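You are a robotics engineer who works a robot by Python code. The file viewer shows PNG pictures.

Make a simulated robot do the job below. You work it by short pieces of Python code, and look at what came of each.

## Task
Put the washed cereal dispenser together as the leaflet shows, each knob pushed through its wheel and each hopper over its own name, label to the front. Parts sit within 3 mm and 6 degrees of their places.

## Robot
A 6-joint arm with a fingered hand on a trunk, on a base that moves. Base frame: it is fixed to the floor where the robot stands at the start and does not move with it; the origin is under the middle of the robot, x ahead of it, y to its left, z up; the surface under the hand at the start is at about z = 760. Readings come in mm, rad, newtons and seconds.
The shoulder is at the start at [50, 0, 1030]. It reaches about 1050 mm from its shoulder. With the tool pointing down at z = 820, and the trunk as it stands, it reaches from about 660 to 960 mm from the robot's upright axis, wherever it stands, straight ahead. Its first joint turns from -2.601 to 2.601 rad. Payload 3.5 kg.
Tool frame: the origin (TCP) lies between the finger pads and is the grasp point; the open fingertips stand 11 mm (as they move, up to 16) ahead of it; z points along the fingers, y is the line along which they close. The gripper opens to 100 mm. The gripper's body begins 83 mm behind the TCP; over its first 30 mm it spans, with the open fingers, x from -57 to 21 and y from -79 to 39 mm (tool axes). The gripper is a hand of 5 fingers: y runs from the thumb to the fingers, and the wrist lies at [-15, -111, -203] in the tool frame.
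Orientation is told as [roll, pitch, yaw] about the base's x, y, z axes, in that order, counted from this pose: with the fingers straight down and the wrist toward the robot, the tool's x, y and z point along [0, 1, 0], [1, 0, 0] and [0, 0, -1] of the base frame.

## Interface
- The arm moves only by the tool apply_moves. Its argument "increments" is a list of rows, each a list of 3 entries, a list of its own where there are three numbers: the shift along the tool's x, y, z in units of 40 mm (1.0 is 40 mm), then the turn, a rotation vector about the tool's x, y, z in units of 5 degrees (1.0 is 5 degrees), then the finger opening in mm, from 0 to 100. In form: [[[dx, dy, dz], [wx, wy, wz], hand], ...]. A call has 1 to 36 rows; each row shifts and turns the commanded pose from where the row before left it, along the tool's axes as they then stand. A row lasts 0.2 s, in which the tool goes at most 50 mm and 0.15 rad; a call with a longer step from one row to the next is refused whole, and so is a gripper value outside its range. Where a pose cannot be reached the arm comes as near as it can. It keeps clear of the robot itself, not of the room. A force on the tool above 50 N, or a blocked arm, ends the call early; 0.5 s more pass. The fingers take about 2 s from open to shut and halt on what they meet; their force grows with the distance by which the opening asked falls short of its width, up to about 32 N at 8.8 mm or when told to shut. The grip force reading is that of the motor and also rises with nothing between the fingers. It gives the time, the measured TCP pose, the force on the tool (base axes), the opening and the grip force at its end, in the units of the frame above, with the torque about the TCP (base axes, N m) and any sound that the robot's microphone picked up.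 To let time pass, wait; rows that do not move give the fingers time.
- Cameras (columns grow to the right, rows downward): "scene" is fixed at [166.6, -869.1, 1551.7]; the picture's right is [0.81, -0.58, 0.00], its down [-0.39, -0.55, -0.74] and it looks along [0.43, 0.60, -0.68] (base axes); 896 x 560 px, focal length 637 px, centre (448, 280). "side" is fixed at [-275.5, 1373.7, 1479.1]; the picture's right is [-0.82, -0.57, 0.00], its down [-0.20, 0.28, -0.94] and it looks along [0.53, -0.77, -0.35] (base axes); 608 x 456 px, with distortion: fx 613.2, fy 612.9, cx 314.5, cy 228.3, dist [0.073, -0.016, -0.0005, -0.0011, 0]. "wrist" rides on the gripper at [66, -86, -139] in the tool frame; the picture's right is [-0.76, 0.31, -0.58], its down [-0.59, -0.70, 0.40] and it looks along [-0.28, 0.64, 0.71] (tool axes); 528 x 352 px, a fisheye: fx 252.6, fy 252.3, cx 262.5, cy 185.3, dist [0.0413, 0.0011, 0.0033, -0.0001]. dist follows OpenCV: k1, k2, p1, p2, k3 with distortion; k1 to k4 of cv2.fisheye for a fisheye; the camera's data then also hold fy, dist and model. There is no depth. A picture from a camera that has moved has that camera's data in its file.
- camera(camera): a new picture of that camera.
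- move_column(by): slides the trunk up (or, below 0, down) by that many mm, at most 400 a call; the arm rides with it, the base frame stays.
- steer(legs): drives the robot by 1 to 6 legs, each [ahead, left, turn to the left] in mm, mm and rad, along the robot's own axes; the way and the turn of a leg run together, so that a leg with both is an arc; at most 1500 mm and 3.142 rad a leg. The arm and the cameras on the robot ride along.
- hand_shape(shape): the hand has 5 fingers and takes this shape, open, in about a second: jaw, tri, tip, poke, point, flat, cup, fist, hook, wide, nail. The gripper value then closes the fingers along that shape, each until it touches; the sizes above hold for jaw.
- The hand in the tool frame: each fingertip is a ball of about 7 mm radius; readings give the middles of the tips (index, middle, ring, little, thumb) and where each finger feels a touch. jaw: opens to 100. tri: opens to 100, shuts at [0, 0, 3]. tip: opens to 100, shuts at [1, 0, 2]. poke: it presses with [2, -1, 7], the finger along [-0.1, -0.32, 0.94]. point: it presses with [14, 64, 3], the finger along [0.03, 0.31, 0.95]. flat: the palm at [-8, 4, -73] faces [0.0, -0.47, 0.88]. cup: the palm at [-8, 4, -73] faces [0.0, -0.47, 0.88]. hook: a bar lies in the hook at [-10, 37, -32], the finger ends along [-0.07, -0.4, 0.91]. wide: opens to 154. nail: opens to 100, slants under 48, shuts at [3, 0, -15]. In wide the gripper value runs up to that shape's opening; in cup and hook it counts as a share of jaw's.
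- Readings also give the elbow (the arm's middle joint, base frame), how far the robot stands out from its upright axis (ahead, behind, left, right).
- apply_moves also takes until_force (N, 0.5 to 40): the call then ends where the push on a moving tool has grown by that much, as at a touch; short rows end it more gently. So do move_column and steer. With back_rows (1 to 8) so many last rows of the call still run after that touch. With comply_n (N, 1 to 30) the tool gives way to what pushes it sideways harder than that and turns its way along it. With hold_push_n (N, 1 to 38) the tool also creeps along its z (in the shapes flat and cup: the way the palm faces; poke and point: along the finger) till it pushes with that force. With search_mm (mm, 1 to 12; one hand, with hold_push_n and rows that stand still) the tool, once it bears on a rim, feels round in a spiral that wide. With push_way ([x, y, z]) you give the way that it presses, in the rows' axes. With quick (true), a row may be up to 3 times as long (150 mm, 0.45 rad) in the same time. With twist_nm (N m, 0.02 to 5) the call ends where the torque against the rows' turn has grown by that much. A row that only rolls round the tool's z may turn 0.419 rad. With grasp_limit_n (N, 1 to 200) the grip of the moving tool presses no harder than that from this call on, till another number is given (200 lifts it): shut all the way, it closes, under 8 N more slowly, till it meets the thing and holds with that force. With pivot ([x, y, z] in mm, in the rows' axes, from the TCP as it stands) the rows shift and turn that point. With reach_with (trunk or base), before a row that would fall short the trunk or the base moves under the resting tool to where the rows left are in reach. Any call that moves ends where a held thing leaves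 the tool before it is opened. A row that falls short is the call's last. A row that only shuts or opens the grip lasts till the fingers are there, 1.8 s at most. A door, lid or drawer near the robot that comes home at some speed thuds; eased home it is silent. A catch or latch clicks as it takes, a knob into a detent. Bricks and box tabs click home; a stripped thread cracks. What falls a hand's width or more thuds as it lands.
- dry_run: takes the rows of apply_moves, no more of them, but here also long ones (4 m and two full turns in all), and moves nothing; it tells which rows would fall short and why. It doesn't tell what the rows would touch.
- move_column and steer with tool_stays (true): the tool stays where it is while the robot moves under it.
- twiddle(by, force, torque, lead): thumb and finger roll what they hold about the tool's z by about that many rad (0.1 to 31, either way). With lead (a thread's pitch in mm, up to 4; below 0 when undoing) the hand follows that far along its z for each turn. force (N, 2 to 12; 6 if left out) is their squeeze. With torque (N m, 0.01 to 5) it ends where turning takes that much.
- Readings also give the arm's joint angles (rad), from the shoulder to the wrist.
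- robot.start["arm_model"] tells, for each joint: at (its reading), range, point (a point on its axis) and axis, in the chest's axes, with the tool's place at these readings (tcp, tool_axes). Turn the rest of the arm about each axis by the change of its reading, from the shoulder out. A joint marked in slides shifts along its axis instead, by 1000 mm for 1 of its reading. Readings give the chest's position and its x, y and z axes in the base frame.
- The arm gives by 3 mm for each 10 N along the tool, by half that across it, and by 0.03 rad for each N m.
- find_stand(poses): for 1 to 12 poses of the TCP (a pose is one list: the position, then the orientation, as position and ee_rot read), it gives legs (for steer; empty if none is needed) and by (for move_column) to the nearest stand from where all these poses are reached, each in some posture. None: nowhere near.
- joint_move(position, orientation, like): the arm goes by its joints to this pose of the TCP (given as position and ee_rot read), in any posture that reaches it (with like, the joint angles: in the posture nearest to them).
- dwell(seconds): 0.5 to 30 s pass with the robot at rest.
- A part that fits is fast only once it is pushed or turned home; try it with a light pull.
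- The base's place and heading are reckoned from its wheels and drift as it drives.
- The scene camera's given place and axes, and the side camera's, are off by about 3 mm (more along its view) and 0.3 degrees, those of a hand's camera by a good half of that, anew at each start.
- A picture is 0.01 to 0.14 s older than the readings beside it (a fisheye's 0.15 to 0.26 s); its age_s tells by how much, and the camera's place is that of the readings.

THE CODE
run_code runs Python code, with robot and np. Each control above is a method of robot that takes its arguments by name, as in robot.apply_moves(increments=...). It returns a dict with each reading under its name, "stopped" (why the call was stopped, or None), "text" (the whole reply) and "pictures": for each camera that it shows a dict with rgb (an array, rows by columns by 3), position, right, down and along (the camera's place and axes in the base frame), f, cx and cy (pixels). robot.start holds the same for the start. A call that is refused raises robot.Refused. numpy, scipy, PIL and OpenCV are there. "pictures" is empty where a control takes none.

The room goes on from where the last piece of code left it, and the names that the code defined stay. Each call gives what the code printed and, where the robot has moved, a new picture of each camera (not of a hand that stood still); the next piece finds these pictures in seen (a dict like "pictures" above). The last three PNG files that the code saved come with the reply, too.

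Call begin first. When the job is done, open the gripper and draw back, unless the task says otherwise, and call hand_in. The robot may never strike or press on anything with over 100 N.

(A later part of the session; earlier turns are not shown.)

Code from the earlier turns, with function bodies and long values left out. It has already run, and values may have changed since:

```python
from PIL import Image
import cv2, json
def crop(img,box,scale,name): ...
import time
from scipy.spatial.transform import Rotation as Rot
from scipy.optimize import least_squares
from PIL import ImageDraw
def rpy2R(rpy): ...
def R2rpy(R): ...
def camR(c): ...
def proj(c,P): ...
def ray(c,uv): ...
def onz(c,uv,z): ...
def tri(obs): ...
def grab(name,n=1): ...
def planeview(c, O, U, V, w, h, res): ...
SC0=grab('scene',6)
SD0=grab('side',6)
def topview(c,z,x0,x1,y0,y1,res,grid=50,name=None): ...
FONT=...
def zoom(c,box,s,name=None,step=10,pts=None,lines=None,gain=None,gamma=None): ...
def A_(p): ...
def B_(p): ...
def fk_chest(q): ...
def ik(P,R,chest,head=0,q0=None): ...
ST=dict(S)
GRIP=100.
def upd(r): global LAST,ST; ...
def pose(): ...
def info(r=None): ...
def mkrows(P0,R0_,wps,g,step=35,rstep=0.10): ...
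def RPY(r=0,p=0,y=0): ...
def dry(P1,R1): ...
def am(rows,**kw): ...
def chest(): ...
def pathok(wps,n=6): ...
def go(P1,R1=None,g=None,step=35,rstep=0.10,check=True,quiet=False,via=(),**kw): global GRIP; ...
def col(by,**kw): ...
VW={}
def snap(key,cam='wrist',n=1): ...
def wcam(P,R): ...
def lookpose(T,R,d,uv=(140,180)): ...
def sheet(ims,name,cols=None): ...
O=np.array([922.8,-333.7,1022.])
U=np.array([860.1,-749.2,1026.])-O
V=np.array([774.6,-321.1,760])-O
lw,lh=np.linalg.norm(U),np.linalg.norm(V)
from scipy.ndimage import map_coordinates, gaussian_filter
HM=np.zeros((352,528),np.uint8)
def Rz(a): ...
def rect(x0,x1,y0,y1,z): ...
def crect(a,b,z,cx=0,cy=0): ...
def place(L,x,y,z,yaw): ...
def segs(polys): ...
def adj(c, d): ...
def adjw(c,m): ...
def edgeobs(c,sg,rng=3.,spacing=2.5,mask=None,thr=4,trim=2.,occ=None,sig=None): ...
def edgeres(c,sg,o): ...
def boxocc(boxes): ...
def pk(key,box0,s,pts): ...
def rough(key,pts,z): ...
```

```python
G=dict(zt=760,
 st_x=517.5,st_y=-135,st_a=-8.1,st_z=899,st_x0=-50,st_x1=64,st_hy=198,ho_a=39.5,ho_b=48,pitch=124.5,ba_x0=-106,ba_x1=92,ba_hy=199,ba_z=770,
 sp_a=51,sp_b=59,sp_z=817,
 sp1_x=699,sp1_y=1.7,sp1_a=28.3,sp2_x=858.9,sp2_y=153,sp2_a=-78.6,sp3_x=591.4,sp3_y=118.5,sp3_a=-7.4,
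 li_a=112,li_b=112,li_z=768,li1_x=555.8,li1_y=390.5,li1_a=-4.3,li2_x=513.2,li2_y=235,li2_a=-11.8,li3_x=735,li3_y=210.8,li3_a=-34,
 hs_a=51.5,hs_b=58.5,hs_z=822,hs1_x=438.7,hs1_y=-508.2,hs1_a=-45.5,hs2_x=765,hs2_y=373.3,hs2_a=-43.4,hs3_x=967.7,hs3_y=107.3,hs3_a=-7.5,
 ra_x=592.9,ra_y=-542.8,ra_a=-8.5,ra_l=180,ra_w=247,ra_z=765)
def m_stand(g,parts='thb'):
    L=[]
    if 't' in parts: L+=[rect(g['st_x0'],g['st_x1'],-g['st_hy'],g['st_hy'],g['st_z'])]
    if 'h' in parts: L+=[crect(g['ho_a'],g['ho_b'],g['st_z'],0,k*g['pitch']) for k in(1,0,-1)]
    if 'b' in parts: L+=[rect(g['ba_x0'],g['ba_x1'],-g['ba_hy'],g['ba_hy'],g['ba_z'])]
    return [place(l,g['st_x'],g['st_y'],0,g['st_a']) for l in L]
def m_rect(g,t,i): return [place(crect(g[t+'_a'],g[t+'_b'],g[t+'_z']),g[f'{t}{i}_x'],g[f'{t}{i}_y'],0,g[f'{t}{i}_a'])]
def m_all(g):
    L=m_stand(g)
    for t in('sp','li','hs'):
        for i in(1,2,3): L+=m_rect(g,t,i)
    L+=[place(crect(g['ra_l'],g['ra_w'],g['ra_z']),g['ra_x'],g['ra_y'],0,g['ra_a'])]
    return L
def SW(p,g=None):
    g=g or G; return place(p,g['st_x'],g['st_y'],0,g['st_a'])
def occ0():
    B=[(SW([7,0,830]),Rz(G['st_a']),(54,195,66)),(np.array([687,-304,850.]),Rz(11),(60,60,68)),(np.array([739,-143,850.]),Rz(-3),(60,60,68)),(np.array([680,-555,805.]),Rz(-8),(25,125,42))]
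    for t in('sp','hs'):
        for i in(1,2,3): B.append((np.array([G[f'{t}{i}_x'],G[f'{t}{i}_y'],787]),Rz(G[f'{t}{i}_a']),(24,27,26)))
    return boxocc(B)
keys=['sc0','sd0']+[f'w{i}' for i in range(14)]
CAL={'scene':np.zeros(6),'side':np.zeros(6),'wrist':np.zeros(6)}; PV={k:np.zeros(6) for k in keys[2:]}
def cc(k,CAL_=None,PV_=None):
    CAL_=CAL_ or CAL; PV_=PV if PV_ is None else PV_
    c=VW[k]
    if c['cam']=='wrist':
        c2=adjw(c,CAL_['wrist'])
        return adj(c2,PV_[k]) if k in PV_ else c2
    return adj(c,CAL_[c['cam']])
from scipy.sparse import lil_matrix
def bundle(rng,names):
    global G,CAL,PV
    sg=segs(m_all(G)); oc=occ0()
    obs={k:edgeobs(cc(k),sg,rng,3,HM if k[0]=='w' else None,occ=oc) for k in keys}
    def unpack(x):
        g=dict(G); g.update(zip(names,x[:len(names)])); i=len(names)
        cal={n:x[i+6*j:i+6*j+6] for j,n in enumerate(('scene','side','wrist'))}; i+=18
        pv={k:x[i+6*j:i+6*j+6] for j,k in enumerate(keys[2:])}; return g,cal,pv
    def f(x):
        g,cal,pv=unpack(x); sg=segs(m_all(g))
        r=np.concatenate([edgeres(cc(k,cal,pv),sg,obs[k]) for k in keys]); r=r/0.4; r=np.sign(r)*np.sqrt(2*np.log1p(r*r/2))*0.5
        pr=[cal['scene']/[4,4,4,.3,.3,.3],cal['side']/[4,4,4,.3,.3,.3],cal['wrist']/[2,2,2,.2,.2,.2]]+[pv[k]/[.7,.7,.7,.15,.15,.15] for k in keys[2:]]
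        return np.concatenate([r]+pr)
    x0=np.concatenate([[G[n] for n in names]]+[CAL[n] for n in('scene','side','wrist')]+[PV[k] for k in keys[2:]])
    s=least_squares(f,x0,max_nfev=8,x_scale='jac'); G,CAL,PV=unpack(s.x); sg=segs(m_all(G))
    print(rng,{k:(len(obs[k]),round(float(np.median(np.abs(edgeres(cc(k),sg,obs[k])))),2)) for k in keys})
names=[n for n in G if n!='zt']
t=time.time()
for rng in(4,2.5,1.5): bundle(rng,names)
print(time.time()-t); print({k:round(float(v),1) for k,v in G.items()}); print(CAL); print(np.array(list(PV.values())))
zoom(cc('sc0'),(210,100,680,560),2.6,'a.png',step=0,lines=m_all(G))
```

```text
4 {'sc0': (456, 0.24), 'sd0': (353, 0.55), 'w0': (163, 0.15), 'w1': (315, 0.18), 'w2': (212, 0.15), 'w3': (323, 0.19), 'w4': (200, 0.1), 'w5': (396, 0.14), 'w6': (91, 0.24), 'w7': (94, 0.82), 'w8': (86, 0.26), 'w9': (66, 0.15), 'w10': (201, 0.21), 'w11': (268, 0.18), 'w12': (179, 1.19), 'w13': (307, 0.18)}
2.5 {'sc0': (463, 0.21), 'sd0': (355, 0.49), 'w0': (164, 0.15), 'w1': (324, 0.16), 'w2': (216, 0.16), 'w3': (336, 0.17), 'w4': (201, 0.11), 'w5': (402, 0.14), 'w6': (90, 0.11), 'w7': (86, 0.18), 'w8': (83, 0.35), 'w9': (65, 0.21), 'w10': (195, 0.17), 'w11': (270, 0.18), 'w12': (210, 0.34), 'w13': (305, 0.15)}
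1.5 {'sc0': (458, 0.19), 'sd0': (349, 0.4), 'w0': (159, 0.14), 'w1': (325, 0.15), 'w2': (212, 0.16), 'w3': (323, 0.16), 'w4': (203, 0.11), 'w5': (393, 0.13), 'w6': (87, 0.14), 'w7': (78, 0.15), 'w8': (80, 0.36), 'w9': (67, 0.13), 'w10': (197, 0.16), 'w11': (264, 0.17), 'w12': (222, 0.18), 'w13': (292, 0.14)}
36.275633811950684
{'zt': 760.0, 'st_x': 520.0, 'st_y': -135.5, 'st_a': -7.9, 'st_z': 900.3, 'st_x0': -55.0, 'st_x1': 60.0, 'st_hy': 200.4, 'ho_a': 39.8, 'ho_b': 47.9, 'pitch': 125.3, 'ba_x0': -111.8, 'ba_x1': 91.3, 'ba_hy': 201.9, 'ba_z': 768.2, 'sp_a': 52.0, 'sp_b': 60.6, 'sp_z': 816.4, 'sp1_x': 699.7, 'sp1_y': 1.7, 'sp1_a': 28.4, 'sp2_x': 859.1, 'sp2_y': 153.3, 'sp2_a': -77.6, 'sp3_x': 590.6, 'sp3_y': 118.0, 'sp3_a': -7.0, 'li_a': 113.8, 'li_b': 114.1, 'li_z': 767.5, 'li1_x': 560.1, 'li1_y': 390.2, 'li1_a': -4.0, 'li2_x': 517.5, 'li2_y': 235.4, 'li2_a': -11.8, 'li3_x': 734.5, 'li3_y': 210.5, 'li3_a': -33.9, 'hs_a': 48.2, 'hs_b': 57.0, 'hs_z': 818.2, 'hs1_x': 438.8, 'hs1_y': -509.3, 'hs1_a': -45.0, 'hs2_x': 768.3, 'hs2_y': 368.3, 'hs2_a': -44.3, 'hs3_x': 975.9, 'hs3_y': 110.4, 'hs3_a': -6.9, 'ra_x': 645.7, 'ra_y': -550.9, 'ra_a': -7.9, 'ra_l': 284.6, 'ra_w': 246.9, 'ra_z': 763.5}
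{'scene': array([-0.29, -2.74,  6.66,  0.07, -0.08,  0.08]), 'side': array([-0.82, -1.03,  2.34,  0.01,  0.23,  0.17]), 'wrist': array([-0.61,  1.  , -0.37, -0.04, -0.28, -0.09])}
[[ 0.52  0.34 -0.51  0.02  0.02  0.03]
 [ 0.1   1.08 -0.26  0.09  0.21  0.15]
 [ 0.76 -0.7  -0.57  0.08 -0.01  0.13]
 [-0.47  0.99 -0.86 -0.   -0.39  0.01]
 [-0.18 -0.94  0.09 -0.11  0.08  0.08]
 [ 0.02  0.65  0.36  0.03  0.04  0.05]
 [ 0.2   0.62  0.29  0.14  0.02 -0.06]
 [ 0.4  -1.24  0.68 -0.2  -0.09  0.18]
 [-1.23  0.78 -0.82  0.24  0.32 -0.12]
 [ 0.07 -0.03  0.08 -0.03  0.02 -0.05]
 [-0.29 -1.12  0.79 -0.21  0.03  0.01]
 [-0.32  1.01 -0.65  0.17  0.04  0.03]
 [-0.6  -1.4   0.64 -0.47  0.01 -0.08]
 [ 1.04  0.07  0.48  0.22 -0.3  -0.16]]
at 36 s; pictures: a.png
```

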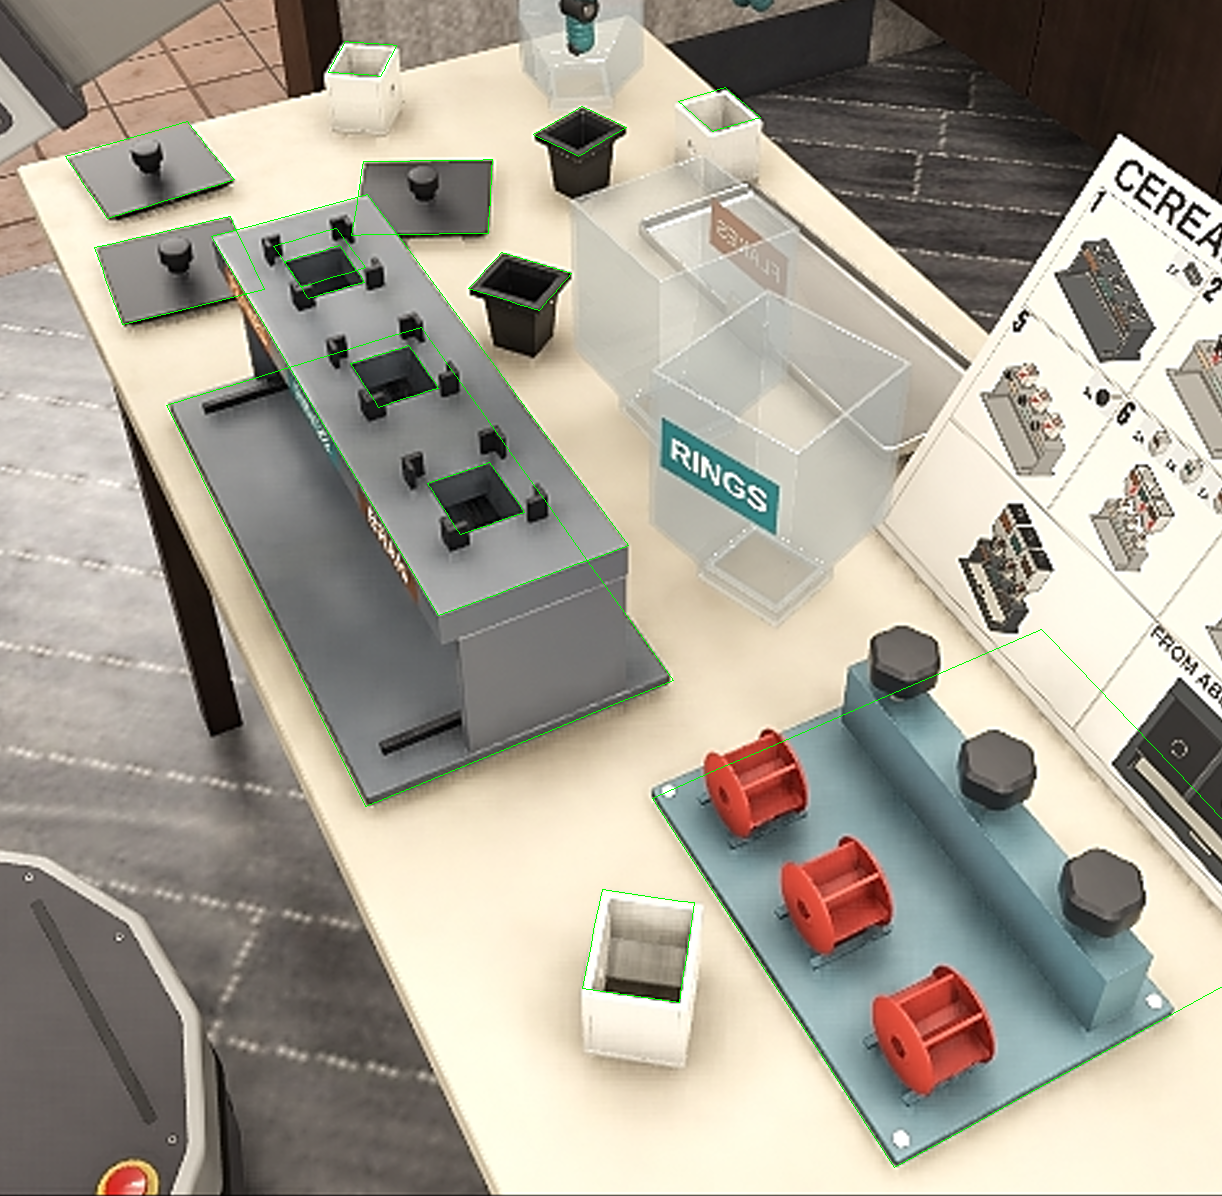

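```python
G.update(ra_x=594,ra_y=-543.7,ra_l=180,hs_a=52,hs_b=60,hs_z=819,hi_a=44,hi_b=52)
def m_hs(g,i): return [place(crect(a,b,g['hs_z']),g[f'hs{i}_x'],g[f'hs{i}_y'],0,g[f'hs{i}_a']) for a,b in((g['hs_a'],g['hs_b']),(g['hi_a'],g['hi_b']))]
def m_all(g):
    L=m_stand(g)
    for t in('sp','li'):
        for i in(1,2,3): L+=m_rect(g,t,i)
    for i in(1,2,3): L+=m_hs(g,i)[1:]
    L+=[place(crect(g['ra_l'],g['ra_w'],g['ra_z']),g['ra_x'],g['ra_y'],0,g['ra_a'])]
    return L
names=[n for n in G if n not in('zt','ra_l','hs_a','hs_b')]
for rng in(2.5,1.5,1.5): bundle(rng,names)
print({k:round(float(v),1) for k,v in G.items()}); print(CAL)
def around(c,P,r): 
    u,v=proj(c,P)[0]; return (int(u-r),int(v-r),int(u-r)+2*r,int(v-r)+2*r)
def views(items,P,lines,name,size=480,cols=3,gamma=None,pts=None):
    ims=[]
    for k,r in items:
        c=cc(k) if isinstance(k,str) else k
        ims.append(zoom(c,around(c,P,r),size/(2*r),step=0,lines=lines,gamma=gamma,pts=pts))
    sheet(ims,name,cols)
def tube(a0,b0,z0,a1,b1,z1):
    r0=crect(a0,b0,z0); r1=crect(a1,b1,z1); return [r0,r1]+[np.array([r0[i],r1[i]]) for i in range(4)]
Lsp=lambda: tube(52,60,816,52,60,812)+tube(38,46,812,28,36,760)
views([('sc0',30),('sd0',20),('w2',30),('w3',35),('w4',35),('w10',35)],[G['sp1_x'],G['sp1_y'],790],[place(l,G['sp1_x'],G['sp1_y'],0,G['sp1_a']) for l in Lsp()],'a.png',gamma=0.6)
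Lh=tube(52,60,G['hs_z'],52,60,760)+[crect(G['hi_a'],G['hi_b'],G['hs_z'])]
views([('sc0',40),('sd0',20),('w6',45),('w7',50),('w8',40),('w3',25)],[G['hs1_x'],G['hs1_y'],795],[place(l,G['hs1_x'],G['hs1_y'],0,G['hs1_a']) for l in Lh],'b.png')
```

```text
2.5 {'sc0': (457, 0.21), 'sd0': (351, 0.43), 'w0': (162, 0.18), 'w1': (317, 0.14), 'w2': (212, 0.18), 'w3': (335, 0.17), 'w4': (203, 0.12), 'w5': (398, 0.15), 'w6': (89, 0.14), 'w7': (85, 0.18), 'w8': (80, 0.43), 'w9': (63, 0.15), 'w10': (206, 0.17), 'w11': (269, 0.16), 'w12': (224, 0.14), 'w13': (308, 0.15)}
1.5 {'sc0': (454, 0.18), 'sd0': (349, 0.39), 'w0': (162, 0.21), 'w1': (314, 0.16), 'w2': (209, 0.17), 'w3': (326, 0.15), 'w4': (204, 0.11), 'w5': (390, 0.15), 'w6': (87, 0.11), 'w7': (82, 0.18), 'w8': (79, 0.36), 'w9': (70, 0.13), 'w10': (206, 0.18), 'w11': (268, 0.15), 'w12': (222, 0.13), 'w13': (307, 0.15)}
1.5 {'sc0': (453, 0.18), 'sd0': (350, 0.4), 'w0': (159, 0.2), 'w1': (315, 0.17), 'w2': (211, 0.17), 'w3': (333, 0.16), 'w4': (203, 0.1), 'w5': (390, 0.14), 'w6': (87, 0.11), 'w7': (82, 0.19), 'w8': (82, 0.39), 'w9': (71, 0.14), 'w10': (206, 0.18), 'w11': (267, 0.14), 'w12': (222, 0.13), 'w13': (305, 0.15)}
{'zt': 760.0, 'st_x': 520.9, 'st_y': -135.2, 'st_a': -7.9, 'st_z': 900.6, 'st_x0': -54.9, 'st_x1': 60.0, 'st_hy': 200.5, 'ho_a': 39.8, 'ho_b': 47.9, 'pitch': 125.3, 'ba_x0': -111.4, 'ba_x1': 91.6, 'ba_hy': 202.2, 'ba_z': 768.6, 'sp_a': 52.2, 'sp_b': 60.7, 'sp_z': 816.7, 'sp1_x': 700.7, 'sp1_y': 2.3, 'sp1_a': 28.4, 'sp2_x': 860.4, 'sp2_y': 154.4, 'sp2_a': -77.4, 'sp3_x': 591.5, 'sp3_y': 118.7, 'sp3_a': -6.9, 'li_a': 113.9, 'li_b': 114.1, 'li_z': 768.1, 'li1_x': 560.8, 'li1_y': 391.0, 'li1_a': -4.0, 'li2_x': 518.3, 'li2_y': 236.2, 'li2_a': -11.8, 'li3_x': 735.6, 'li3_y': 211.5, 'li3_a': -33.9, 'hs_a': 52.0, 'hs_b':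 60.0, 'hs_z': 818.4, 'hs1_x': 440.6, 'hs1_y': -511.6, 'hs1_a': -45.0, 'hs2_x': 766.3, 'hs2_y': 368.9, 'hs2_a': -44.6, 'hs3_x': 974.3, 'hs3_y': 109.1, 'hs3_a': -7.1, 'ra_x': 595.6, 'ra_y': -543.0, 'ra_a': -7.9, 'ra_l': 180.0, 'ra_w': 246.4, 'ra_z': 763.9, 'hi_a': 43.5, 'hi_b': 52.4}
{'scene': array([ 1.94, -2.72,  5.03,  0.13, -0.11,  0.16]), 'side': array([-0.04, -1.9 ,  3.36,  0.02,  0.29,  0.23]), 'wrist': array([-0.55,  1.08, -0.88, -0.15, -0.24, -0.15])}
at 36 s; pictures: a.png, b.png
```

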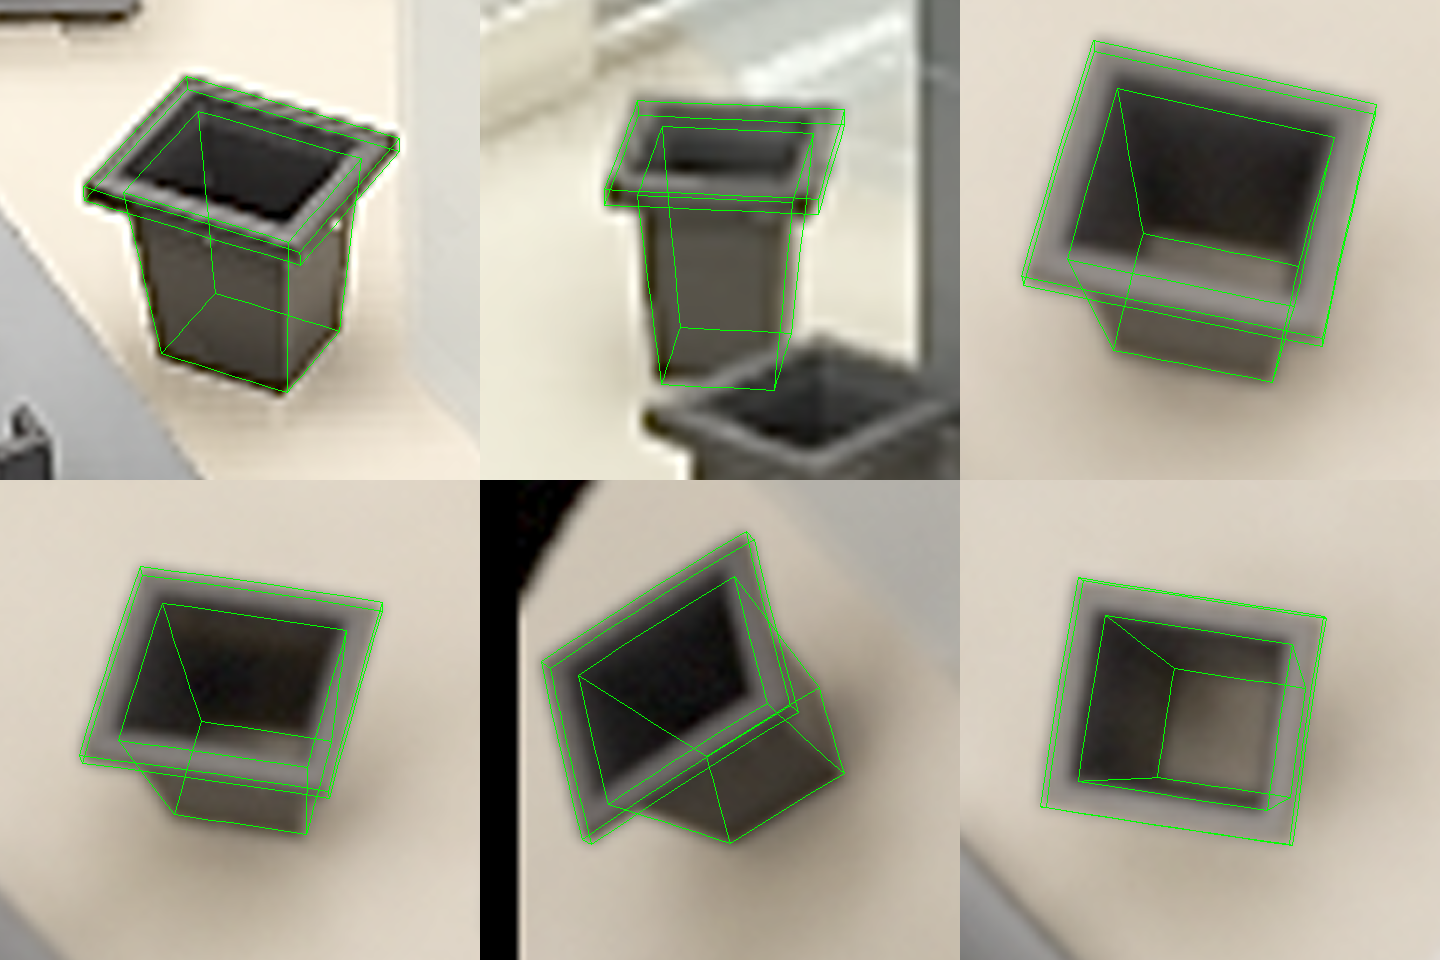

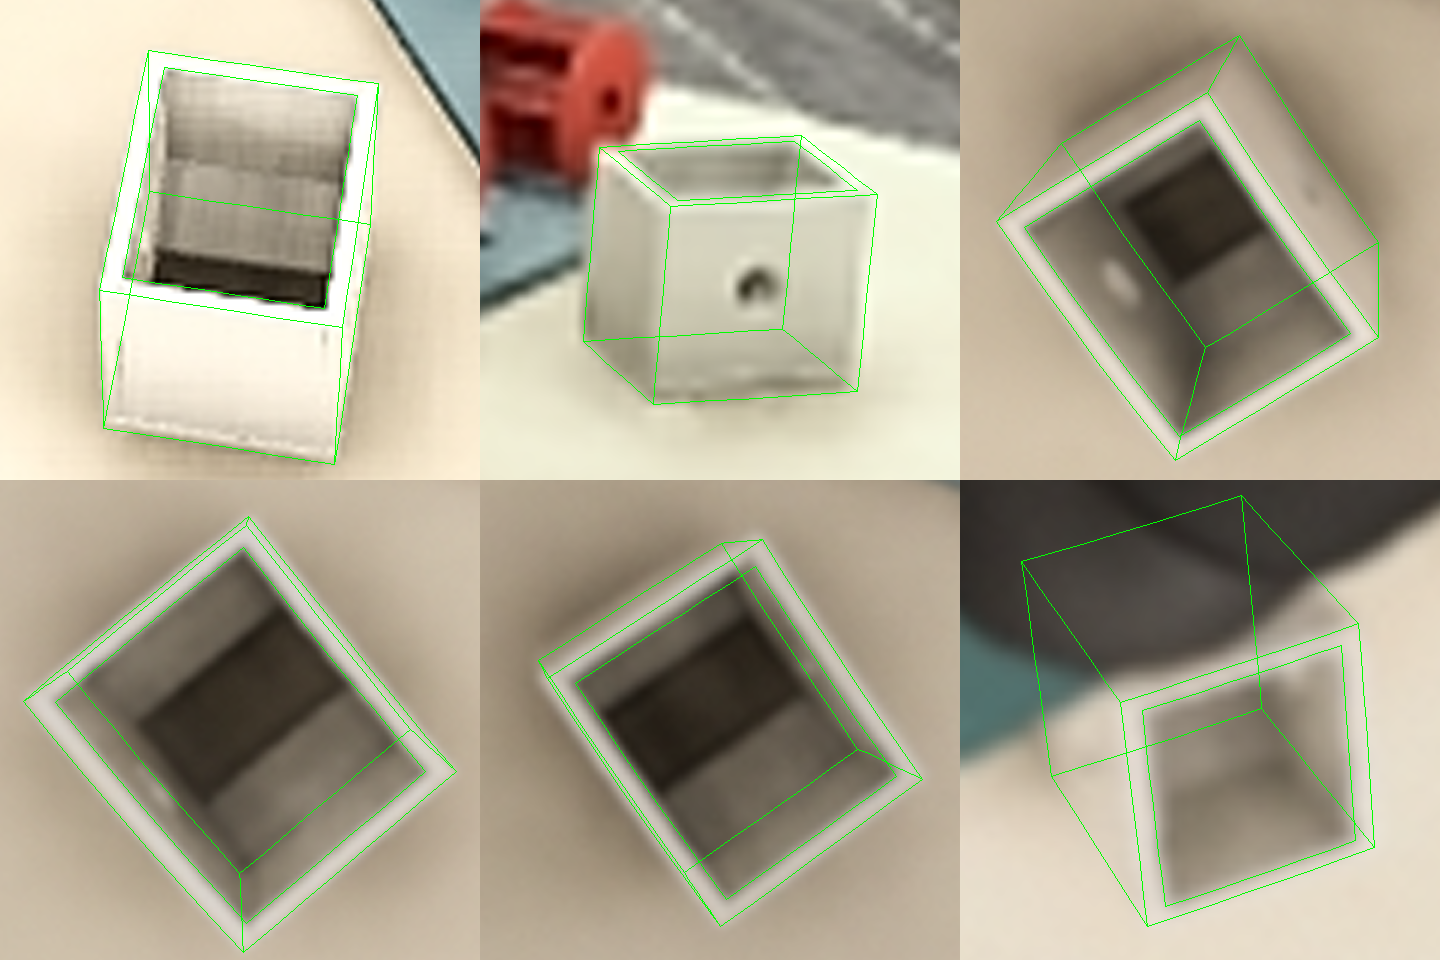

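```python
def m_br(a=54,b=62,t=3,l=11,h=18,k=0):
    L=[]
    for sx in(1,-1):
        for sy in(1,-1):
            x=a/2;y=b/2
            p=np.array([[x,y],[x+t-l,y],[x+t-l,y+t],[x+t,y+t],[x+t,y+t-l],[x,y+t-l],[x,y]])*[sx,sy]+[0,k*G['pitch']]
            L.append(SW(np.c_[p,np.full(7,G['st_z']+h)])); L.append(SW(np.c_[p[2:5],np.full(3,G['st_z'])]))
    return L
views([('sc0',38),('w2',55),('w4',45)],SW([0,-G['pitch'],905]),m_br(k=-1),'a.png',size=500,gamma=0.7)
def circ(r,ce,axis='x',n=24):
    a=np.linspace(0,2*np.pi,n+1); c_,s_=r*np.cos(a),r*np.sin(a); z=0*a
    return np.array({'x':[z,c_,s_],'y':[c_,z,s_],'z':[c_,s_,z]}[axis]).T+ce
def Lh(i,r=5.5,h=29): return [place(l,G[f'hs{i}_x'],G[f'hs{i}_y'],0,G[f'hs{i}_a']) for l in [circ(r,[s*d,0,760+h]) for s in(1,-1) for d in(26,22)]]
ims=[]
for i,k,r in[(2,'sd0',16),(2,'sc0',20),(2,'w11',30),(3,'sd0',16),(3,'w11',28),(3,'w10',25),(1,'sd0',16),(1,'w6',42)]:
    c=cc(k); ims.append(zoom(c,around(c,[G[f'hs{i}_x'],G[f'hs{i}_y'],790],r),360/(2*r),step=0,lines=Lh(i),gain=True))
sheet(ims,'b.png',4)
Z=lambda p:(425+p[0]/5.5,330+p[1]/5.5); Q=lambda p:(p[0]/3.5,p[1]/3.5)
sc_=cc('sc0')
for n,a,b in[('w1 hole',(347,417),(427,357)),('w2 hole',(516,656),(708,437)),('w3 hole',(717,950),(990,528))]: print(n,tri([(sc_,Z(a)),(cc('w7'),Q(b))]))
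for n,a,b in[('k1',(730,112),(455,268)),('k2',(926,338),(722,395)),('k3',(1150,598),(970,522))]: print(n,tri([(sc_,Z(a)),(cc('w6'),Q(b))]))
print(tri([(sc_,Z((612,152))),(cc('w6'),Q((365,320)))]))
```

```text
w1 hole (array([ 543.05, -448.09,  795.04]), [0.2, 0.4])
w2 hole (array([ 532.43, -529.49,  794.48]), [0.1, 0.1])
w3 hole (array([ 519.84, -617.23,  794.64]), [0.3, 0.3])
k1 (array([ 655.14, -464.54,  857.99]), [0.3, 0.4])
k2 (array([ 645.44, -546.63,  855.86]), [0.2, 0.3])
k3 (array([ 636.92, -629.27,  851.02]), [0.2, 0.2])
(array([ 649.02, -431.03,  814.02]), [0.4, 0.5])
at 36 s; pictures: a.png, b.png
```

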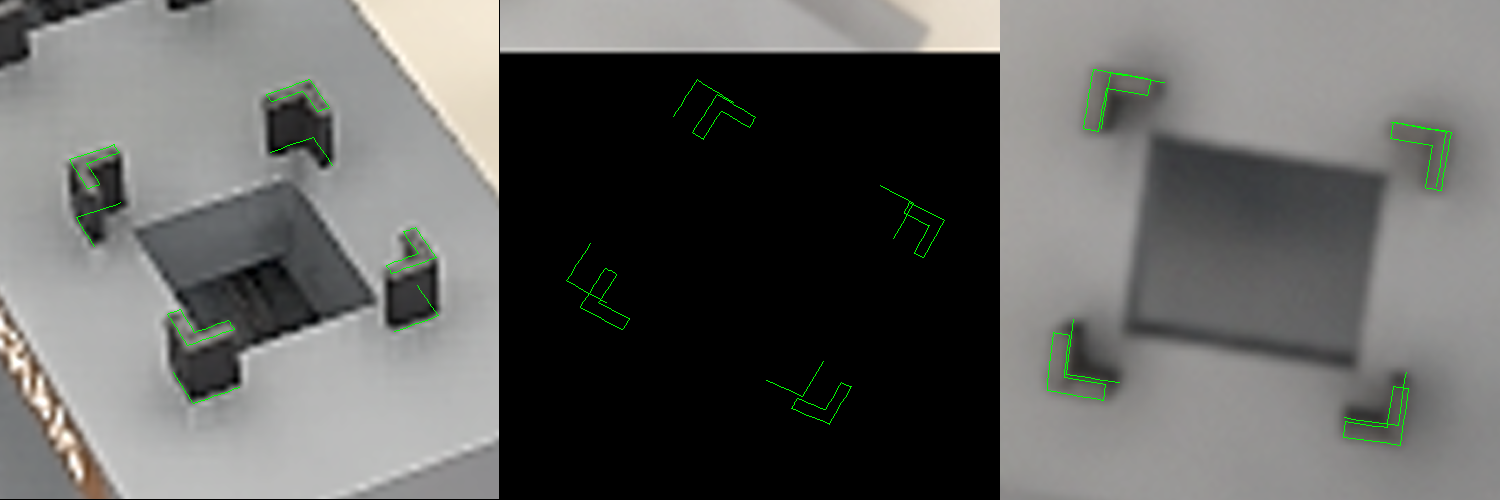

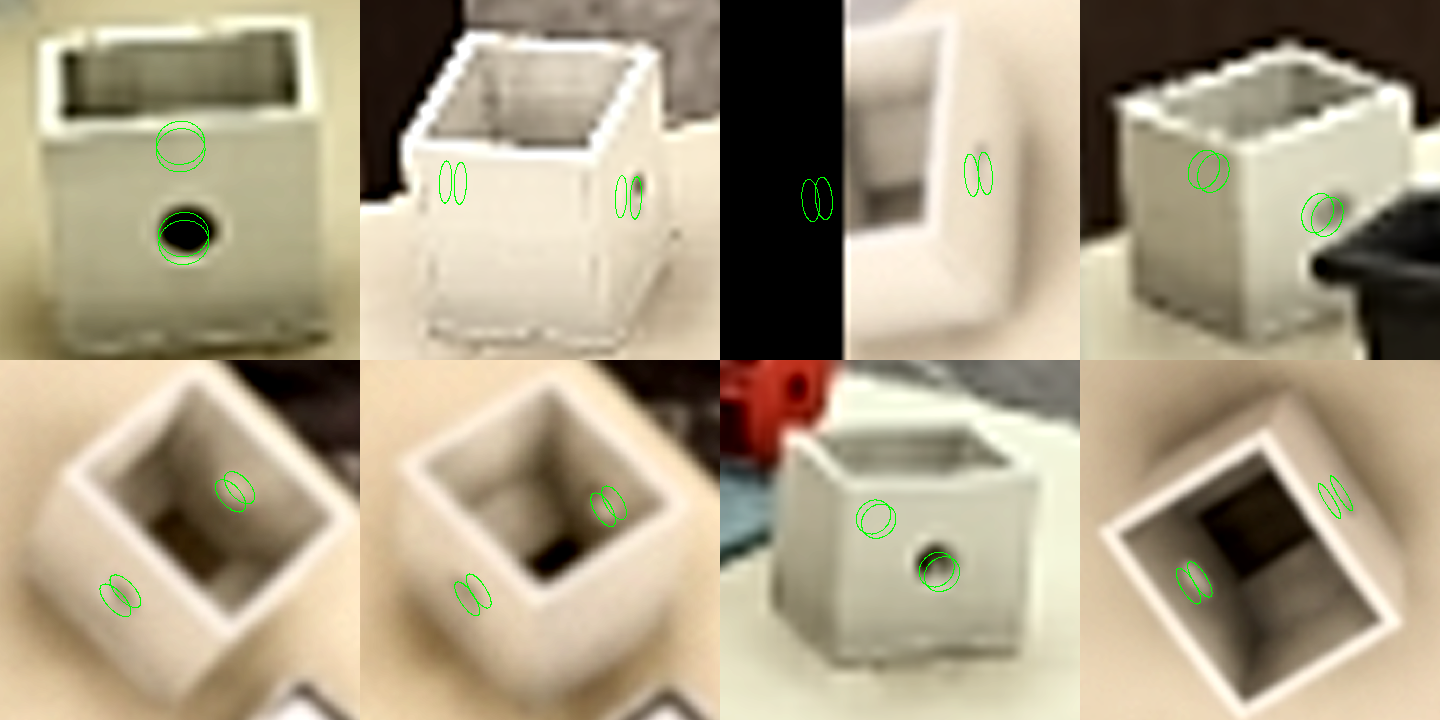

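```python
CMD=list(pose()); LOG=[]
def sync():
    global CMD; CMD=list(pose())
def go(P1,R1=None,g=None,step=35,rstep=0.10,check=True,quiet=False,via=(),**kw):
    global GRIP,CMD
    P,R=CMD; P1=np.array(P1,float)
    if R1 is None: R1=R
    if g is not None: GRIP=g
    wps=list(via)+[(P1,R1)]
    if check:
        ok,q=pathok(wps)
        if not ok: raise Exception(f'IK path not ok {q}')
    r=am(mkrows(P,R,wps,GRIP,step,rstep),**kw)
    P,R=pose(); e=np.r_[P-P1,np.degrees(Rot.from_matrix(R@R1.T).as_rotvec())]
    if r['stopped']: sync()
    else: CMD=[P1,R1]; LOG.append(e)
    if not quiet or r['stopped']:
        info(r); print('    err',e)
    return r
def grip(g,n=1,quiet=False,**kw):
    global GRIP; GRIP=g
    r=am([[[0,0,0],[0,0,0],float(g)]]*n,**kw)
    if r['stopped']: sync()
    if not quiet: info(r); print('   tips',r['fingertips'])
    return r
def shape(s):
    r=upd(robot.hand_shape(shape=s)); print(s,r['opening'],r['fingertips']); return r
M=camR(sc_); Rs=np.array([M[2],M[0],M[1]]).T; Ps=sc_['position']+500*M[2]+30*M[1]
go([600,100,1150],RPY()); go([600,-300,1180],RPY(0,0,-25)); go(Ps,Rs)
HS={}
for s,ops in[('tri',(100,60,45,15)),('tip',(30,3))]:
    shape(s)
    for o in ops:
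        grip(o,quiet=True); print(o,ST['opening'],ST['fingertips']); HS[s,o]=(snap(f'h{s}{o}','scene'),snap(f'hw{s}{o}'))
def handview(k):
    c=cc(k); P,R=c['tcp']
    I=Image.fromarray(planeview(c,P+R@[0,-100,-130],R[:,1],R[:,2],190,160,2.6)); d=ImageDraw.Draw(I)
    for y in range(-80,90,20):
        for z in range(-120,30,20): u=(y+100)*2.6;v=(z+130)*2.6; d.ellipse([u-1,v-1,u+1,v+1],fill=(255,0,0) if y*z else (255,255,0))
    d.text((5,5),k,fill=(255,0,255),font=FONT); return I
sheet([handview(f'h{s}{o}') for s,o in HS],'a.png',3)
sheet([zoom(HS[k][1],(100,90,400,352),1.6,step=0) for k in HS],'b.png',3)
```

```text
stop None | p [601.0, 101.4, 1150.5] rpy [ 0.2  0.3 -0.1] | F [-1.2, -1.1, -0.2] T [-0.01, 0.01, 0.02] | open 100.1 gf 0.0 | q [-0.188, 1.995, 0.0, 0.014, -0.113, -1.367, 0.178] | t 38.1
    err [ 1.    1.4   0.5   0.17  0.29 -0.06]
stop None | p [598.8, -298.7, 1180.6] rpy [  0.    0.2 -25.4] | F [-0.2, -0.5, 0.3] T [0.03, 0.0, 0.01] | open 100.1 gf 0.1 | q [0.541, 1.995, 0.0, 0.087, 0.059, -1.36, -0.091] | t 41.5
    err [-1.2   1.3   0.6   0.07  0.16 -0.38]
stop None | p [368.1, -587.9, 1196.7] rpy [-42.5   0.3 -35.9] | F [-0.1, -0.6, 0.0] T [0.0, -0.03, 0.01] | open 100.1 gf 0.1 | q [0.942, 1.951, 0.0, 0.079, -0.38, -1.087, -0.555] | t 44.3
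    err [-3.13 -0.27 -0.79  0.07  0.32 -0.38]
tri 99.6 [[7.3, 55.3, 0.7], [-8.7, 56.9, 4.2], [-24.0, -16.2, -37.3], [-36.2, -12.2, -39.7], [0.2, -58.3, 3.1]]
100 99.6 [[7.3, 55.3, 0.7], [-8.7, 56.9, 4.2], [-24.4, -16.7, -40.6], [-33.7, -14.7, -47.8], [0.2, -58.3, 3.1]]
60 60.6 [[9.6, 36.7, 4.4], [-6.7, 36.9, 3.9], [-23.5, -16.2, -40.9], [-33.4, -16.9, -49.2], [0.8, -38.0, 3.0]]
45 44.1 [[8.5, 30.3, 4.1], [-8.6, 29.8, 4.6], [-23.0, -16.6, -40.9], [-33.4, -16.9, -49.2], [0.3, -31.7, 3.9]]
15 13.4 [[9.2, 13.4, 3.8], [-8.8, 14.0, 3.8], [-23.7, -17.7, -41.1], [-34.0, -15.7, -50.0], [0.1, -14.8, 2.8]]
tip 99.2 [[1.9, 55.1, 0.1], [-9.0, -11.2, -29.9], [-23.7, -17.7, -41.1], [-32.8, -15.8, -49.1], [-0.4, -57.0, 3.0]]
30 28.7 [[0.8, 11.6, 2.7], [-9.1, -11.4, -33.9], [-22.7, -17.4, -42.3], [-32.7, -16.4, -50.2], [1.6, -15.0, 0.0]]
3 0.0 [[1.8, 3.9, 0.9], [-9.7, -11.7, -32.9], [-24.0, -16.8, -42.2], [-32.7, -16.4, -50.2], [0.8, -5.5, 1.1]]
at 57 s; pictures: scene, wrist, side, a.png, b.png
```

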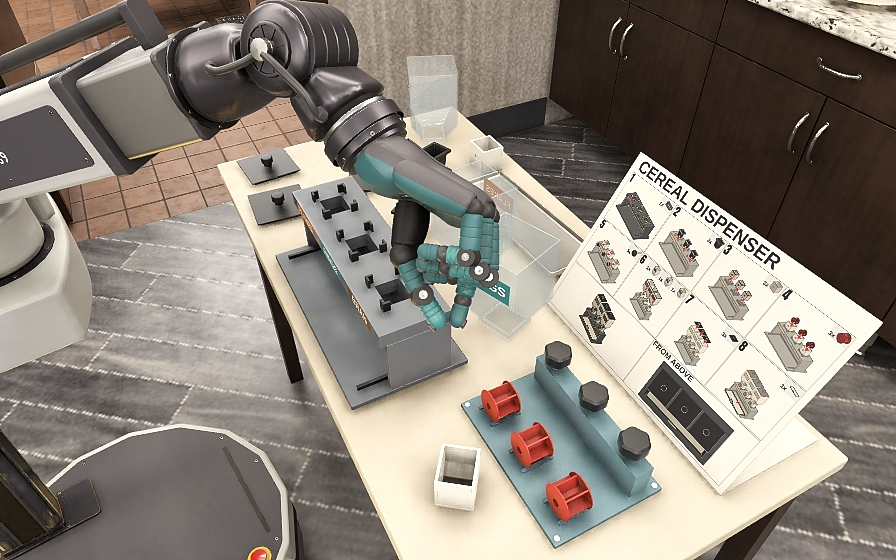

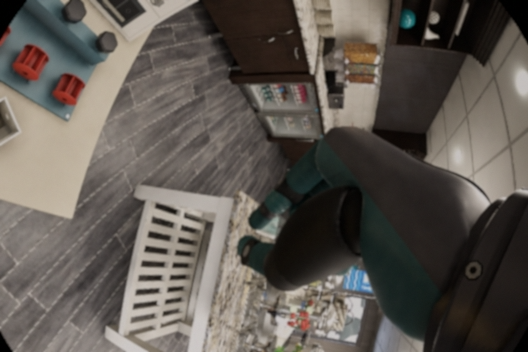

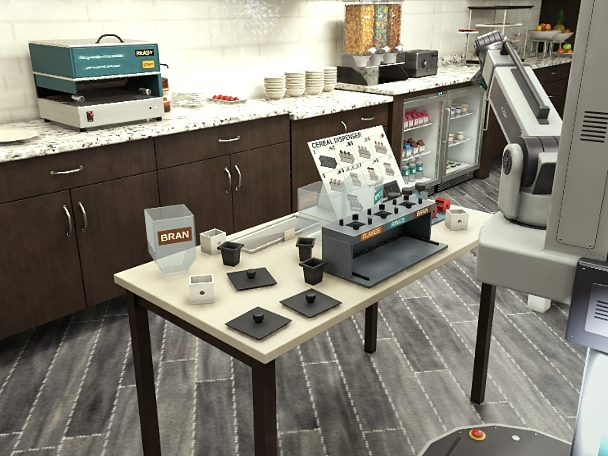

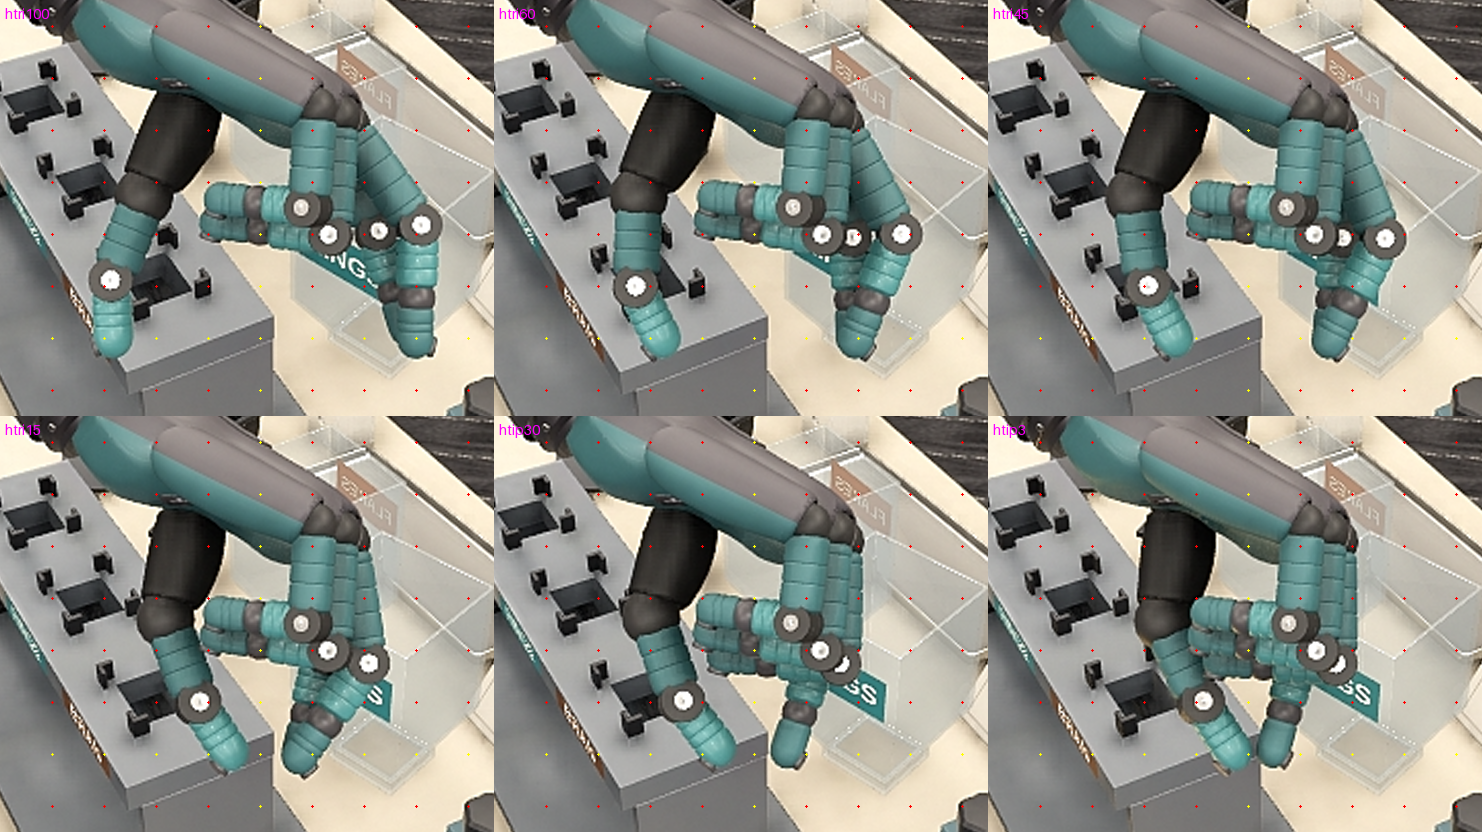

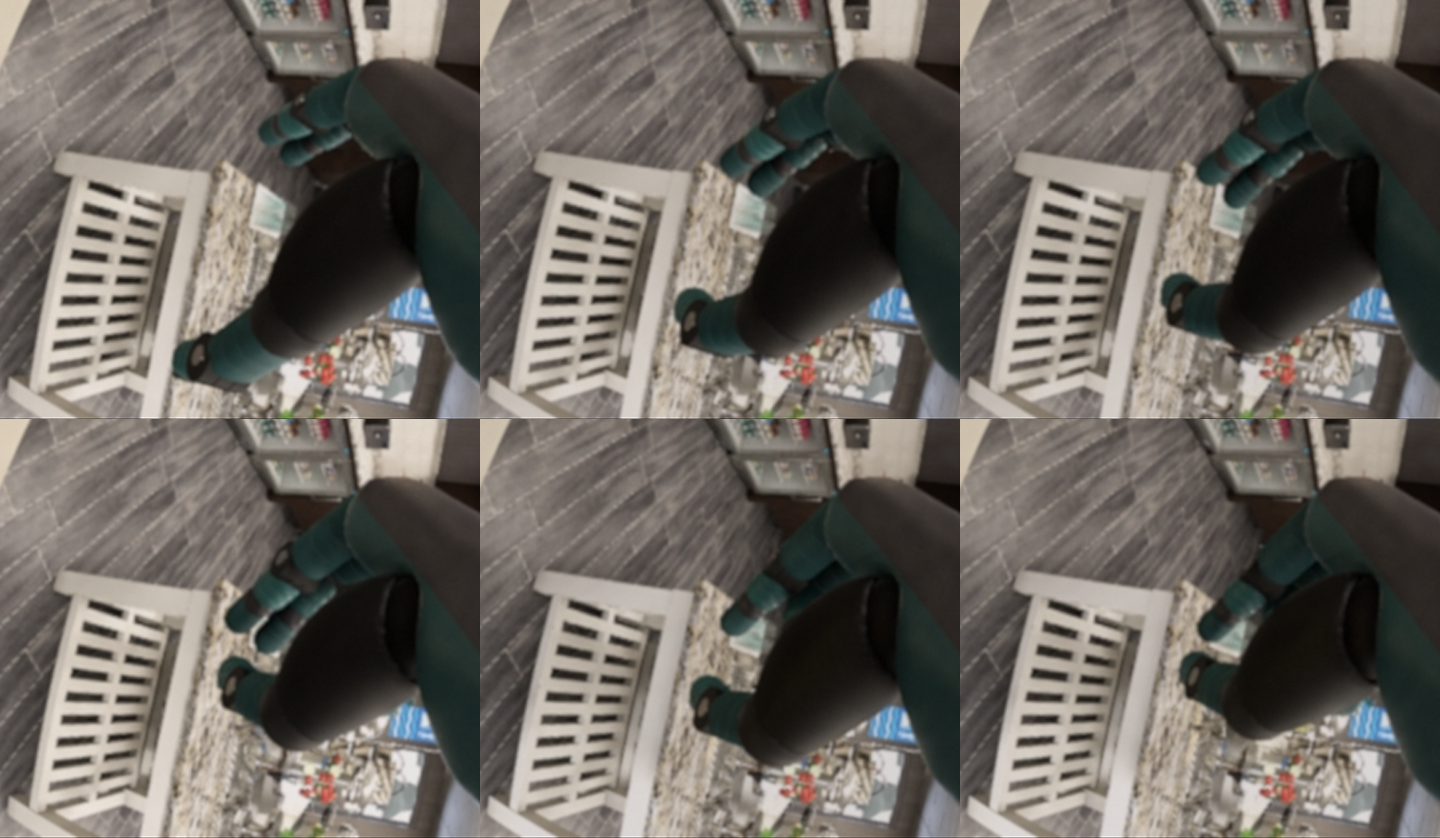

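```python
shape('tri'); grip(60,quiet=True)
best=[]
for r in(-60,-40,-20,0):
  for p in(20,40,60):
    for y in(-60,-90,-120,-150):
        R=RPY(r,p,y); P=np.array([150,-600,1200.])
        uv=proj(wcam(P,R),[[-550,-50,100]])[0]
        if 40<uv[0]<230 and 50<uv[1]<300:
            q,ok=ik(P,R,*chest())
            if ok: print(r,p,y,uv,q)
```

```text
tri 96.9 [[8.0, 53.0, 1.0], [-8.5, 50.3, 4.4], [-23.5, -16.9, -40.5], [-33.5, -16.3, -48.6], [0.1, -54.8, 4.6]]
-60 40 -90 [ 45.05 168.07] [ 1.14  1.88  0.    0.2  -0.85 -1.89 -0.54]
-60 60 -60 [45.75 79.5 ] [ 1.12  1.89  0.    0.17 -0.79 -1.8  -1.13]
-40 20 -90 [ 63.48 289.03] [ 1.19  1.96  0.    0.16 -0.67 -1.74 -0.16]
-40 40 -90 [107.83 227.5 ] [ 1.23  1.93  0.    0.22 -0.59 -1.99 -0.33]
-40 60 -60 [ 92.15 148.65] [ 1.19  1.9   0.    0.22 -0.64 -2.   -0.93]
-20 20 -120 [206.87 293.06] [ 1.3   1.99  0.    0.2  -0.45 -1.93  0.46]
-20 40 -60 [ 97.97 266.24] [ 1.3   1.98  0.    0.21 -0.29 -1.91 -0.58]
at 60 s; pictures: scene, wrist, side
```

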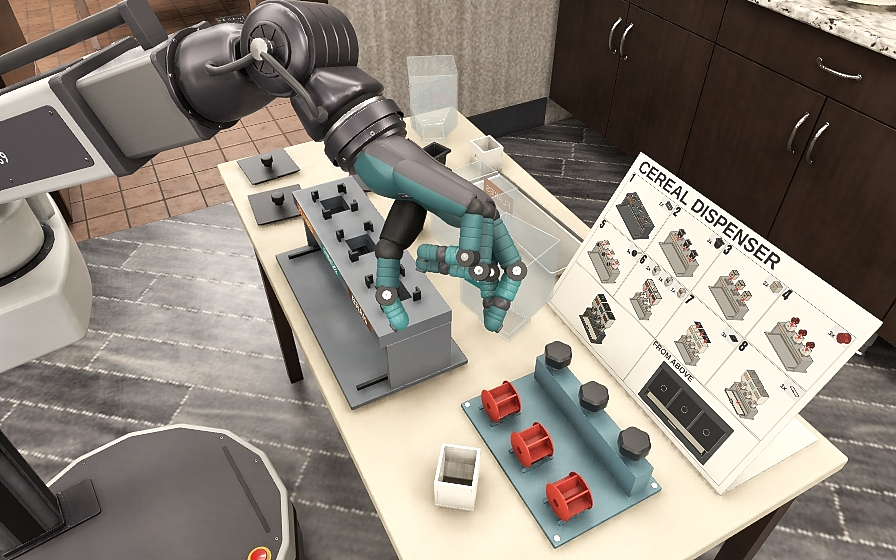

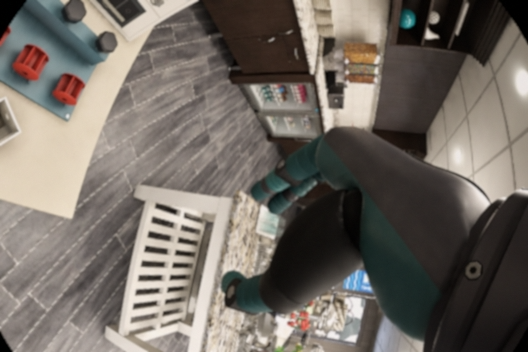

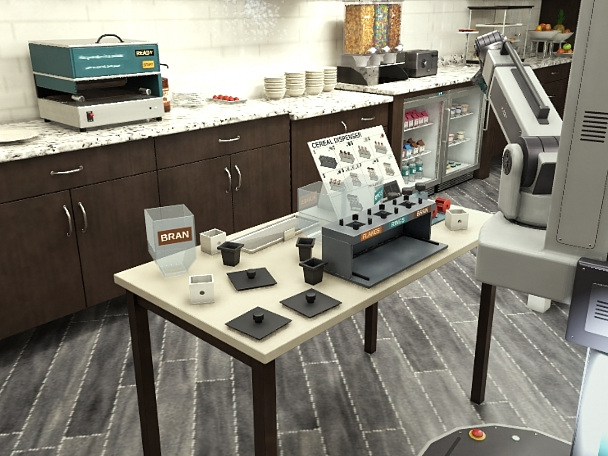

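```python
go([200,-530,1130],RPY(-45,38,-85)); c=snap('back')
g=[[[x,-900,0],[x,900,0]] for x in(-310,-700,-1000)]+[[[-1000,0,0],[0,0,0]]]
zoom(c,(0,0,528,352),2.2,'a.png',step=0,lines=g,gamma=0.7)
go([480,-450,1130],RPY(0,10,-40),quiet=True)
go([680,-100,1080],RPY(0,0,0)); print(np.array(LOG))
```

```text
stop None | p [197.8, -527.9, 1130.2] rpy [-45.3  38.6 -85.5] | F [0.2, -0.7, -0.7] T [0.03, 0.01, -0.01] | open 62.1 gf 0.0 | q [1.073, 1.847, 0.0, 0.141, -0.649, -1.916, -0.286] | t 62.5
    err [-2.2   2.1   0.2   0.54  0.25 -0.38]
stop None | p [680.0, -97.4, 1079.6] rpy [-0.1  0.3 -0.7] | F [0.6, -0.8, 0.0] T [-0.02, -0.05, 0.04] | open 62.1 gf 0.1 | q [0.211, 1.817, 0.0, 0.07, 0.127, -1.189, -0.211] | t 67.8
    err [ 0.    2.6  -0.4  -0.11  0.29 -0.69]
[[ 1.    1.4   0.5   0.17  0.29 -0.06]
 [-1.2   1.3   0.6   0.07  0.16 -0.38]
 [-3.13 -0.27 -0.79  0.07  0.32 -0.38]
 [-2.2   2.1   0.2   0.54  0.25 -0.38]
 [ 1.4   1.6   0.3   0.17  0.72 -0.39]
 [ 0.    2.6  -0.4  -0.11  0.29 -0.69]]
at 68 s; pictures: scene, wrist, side, a.png
```

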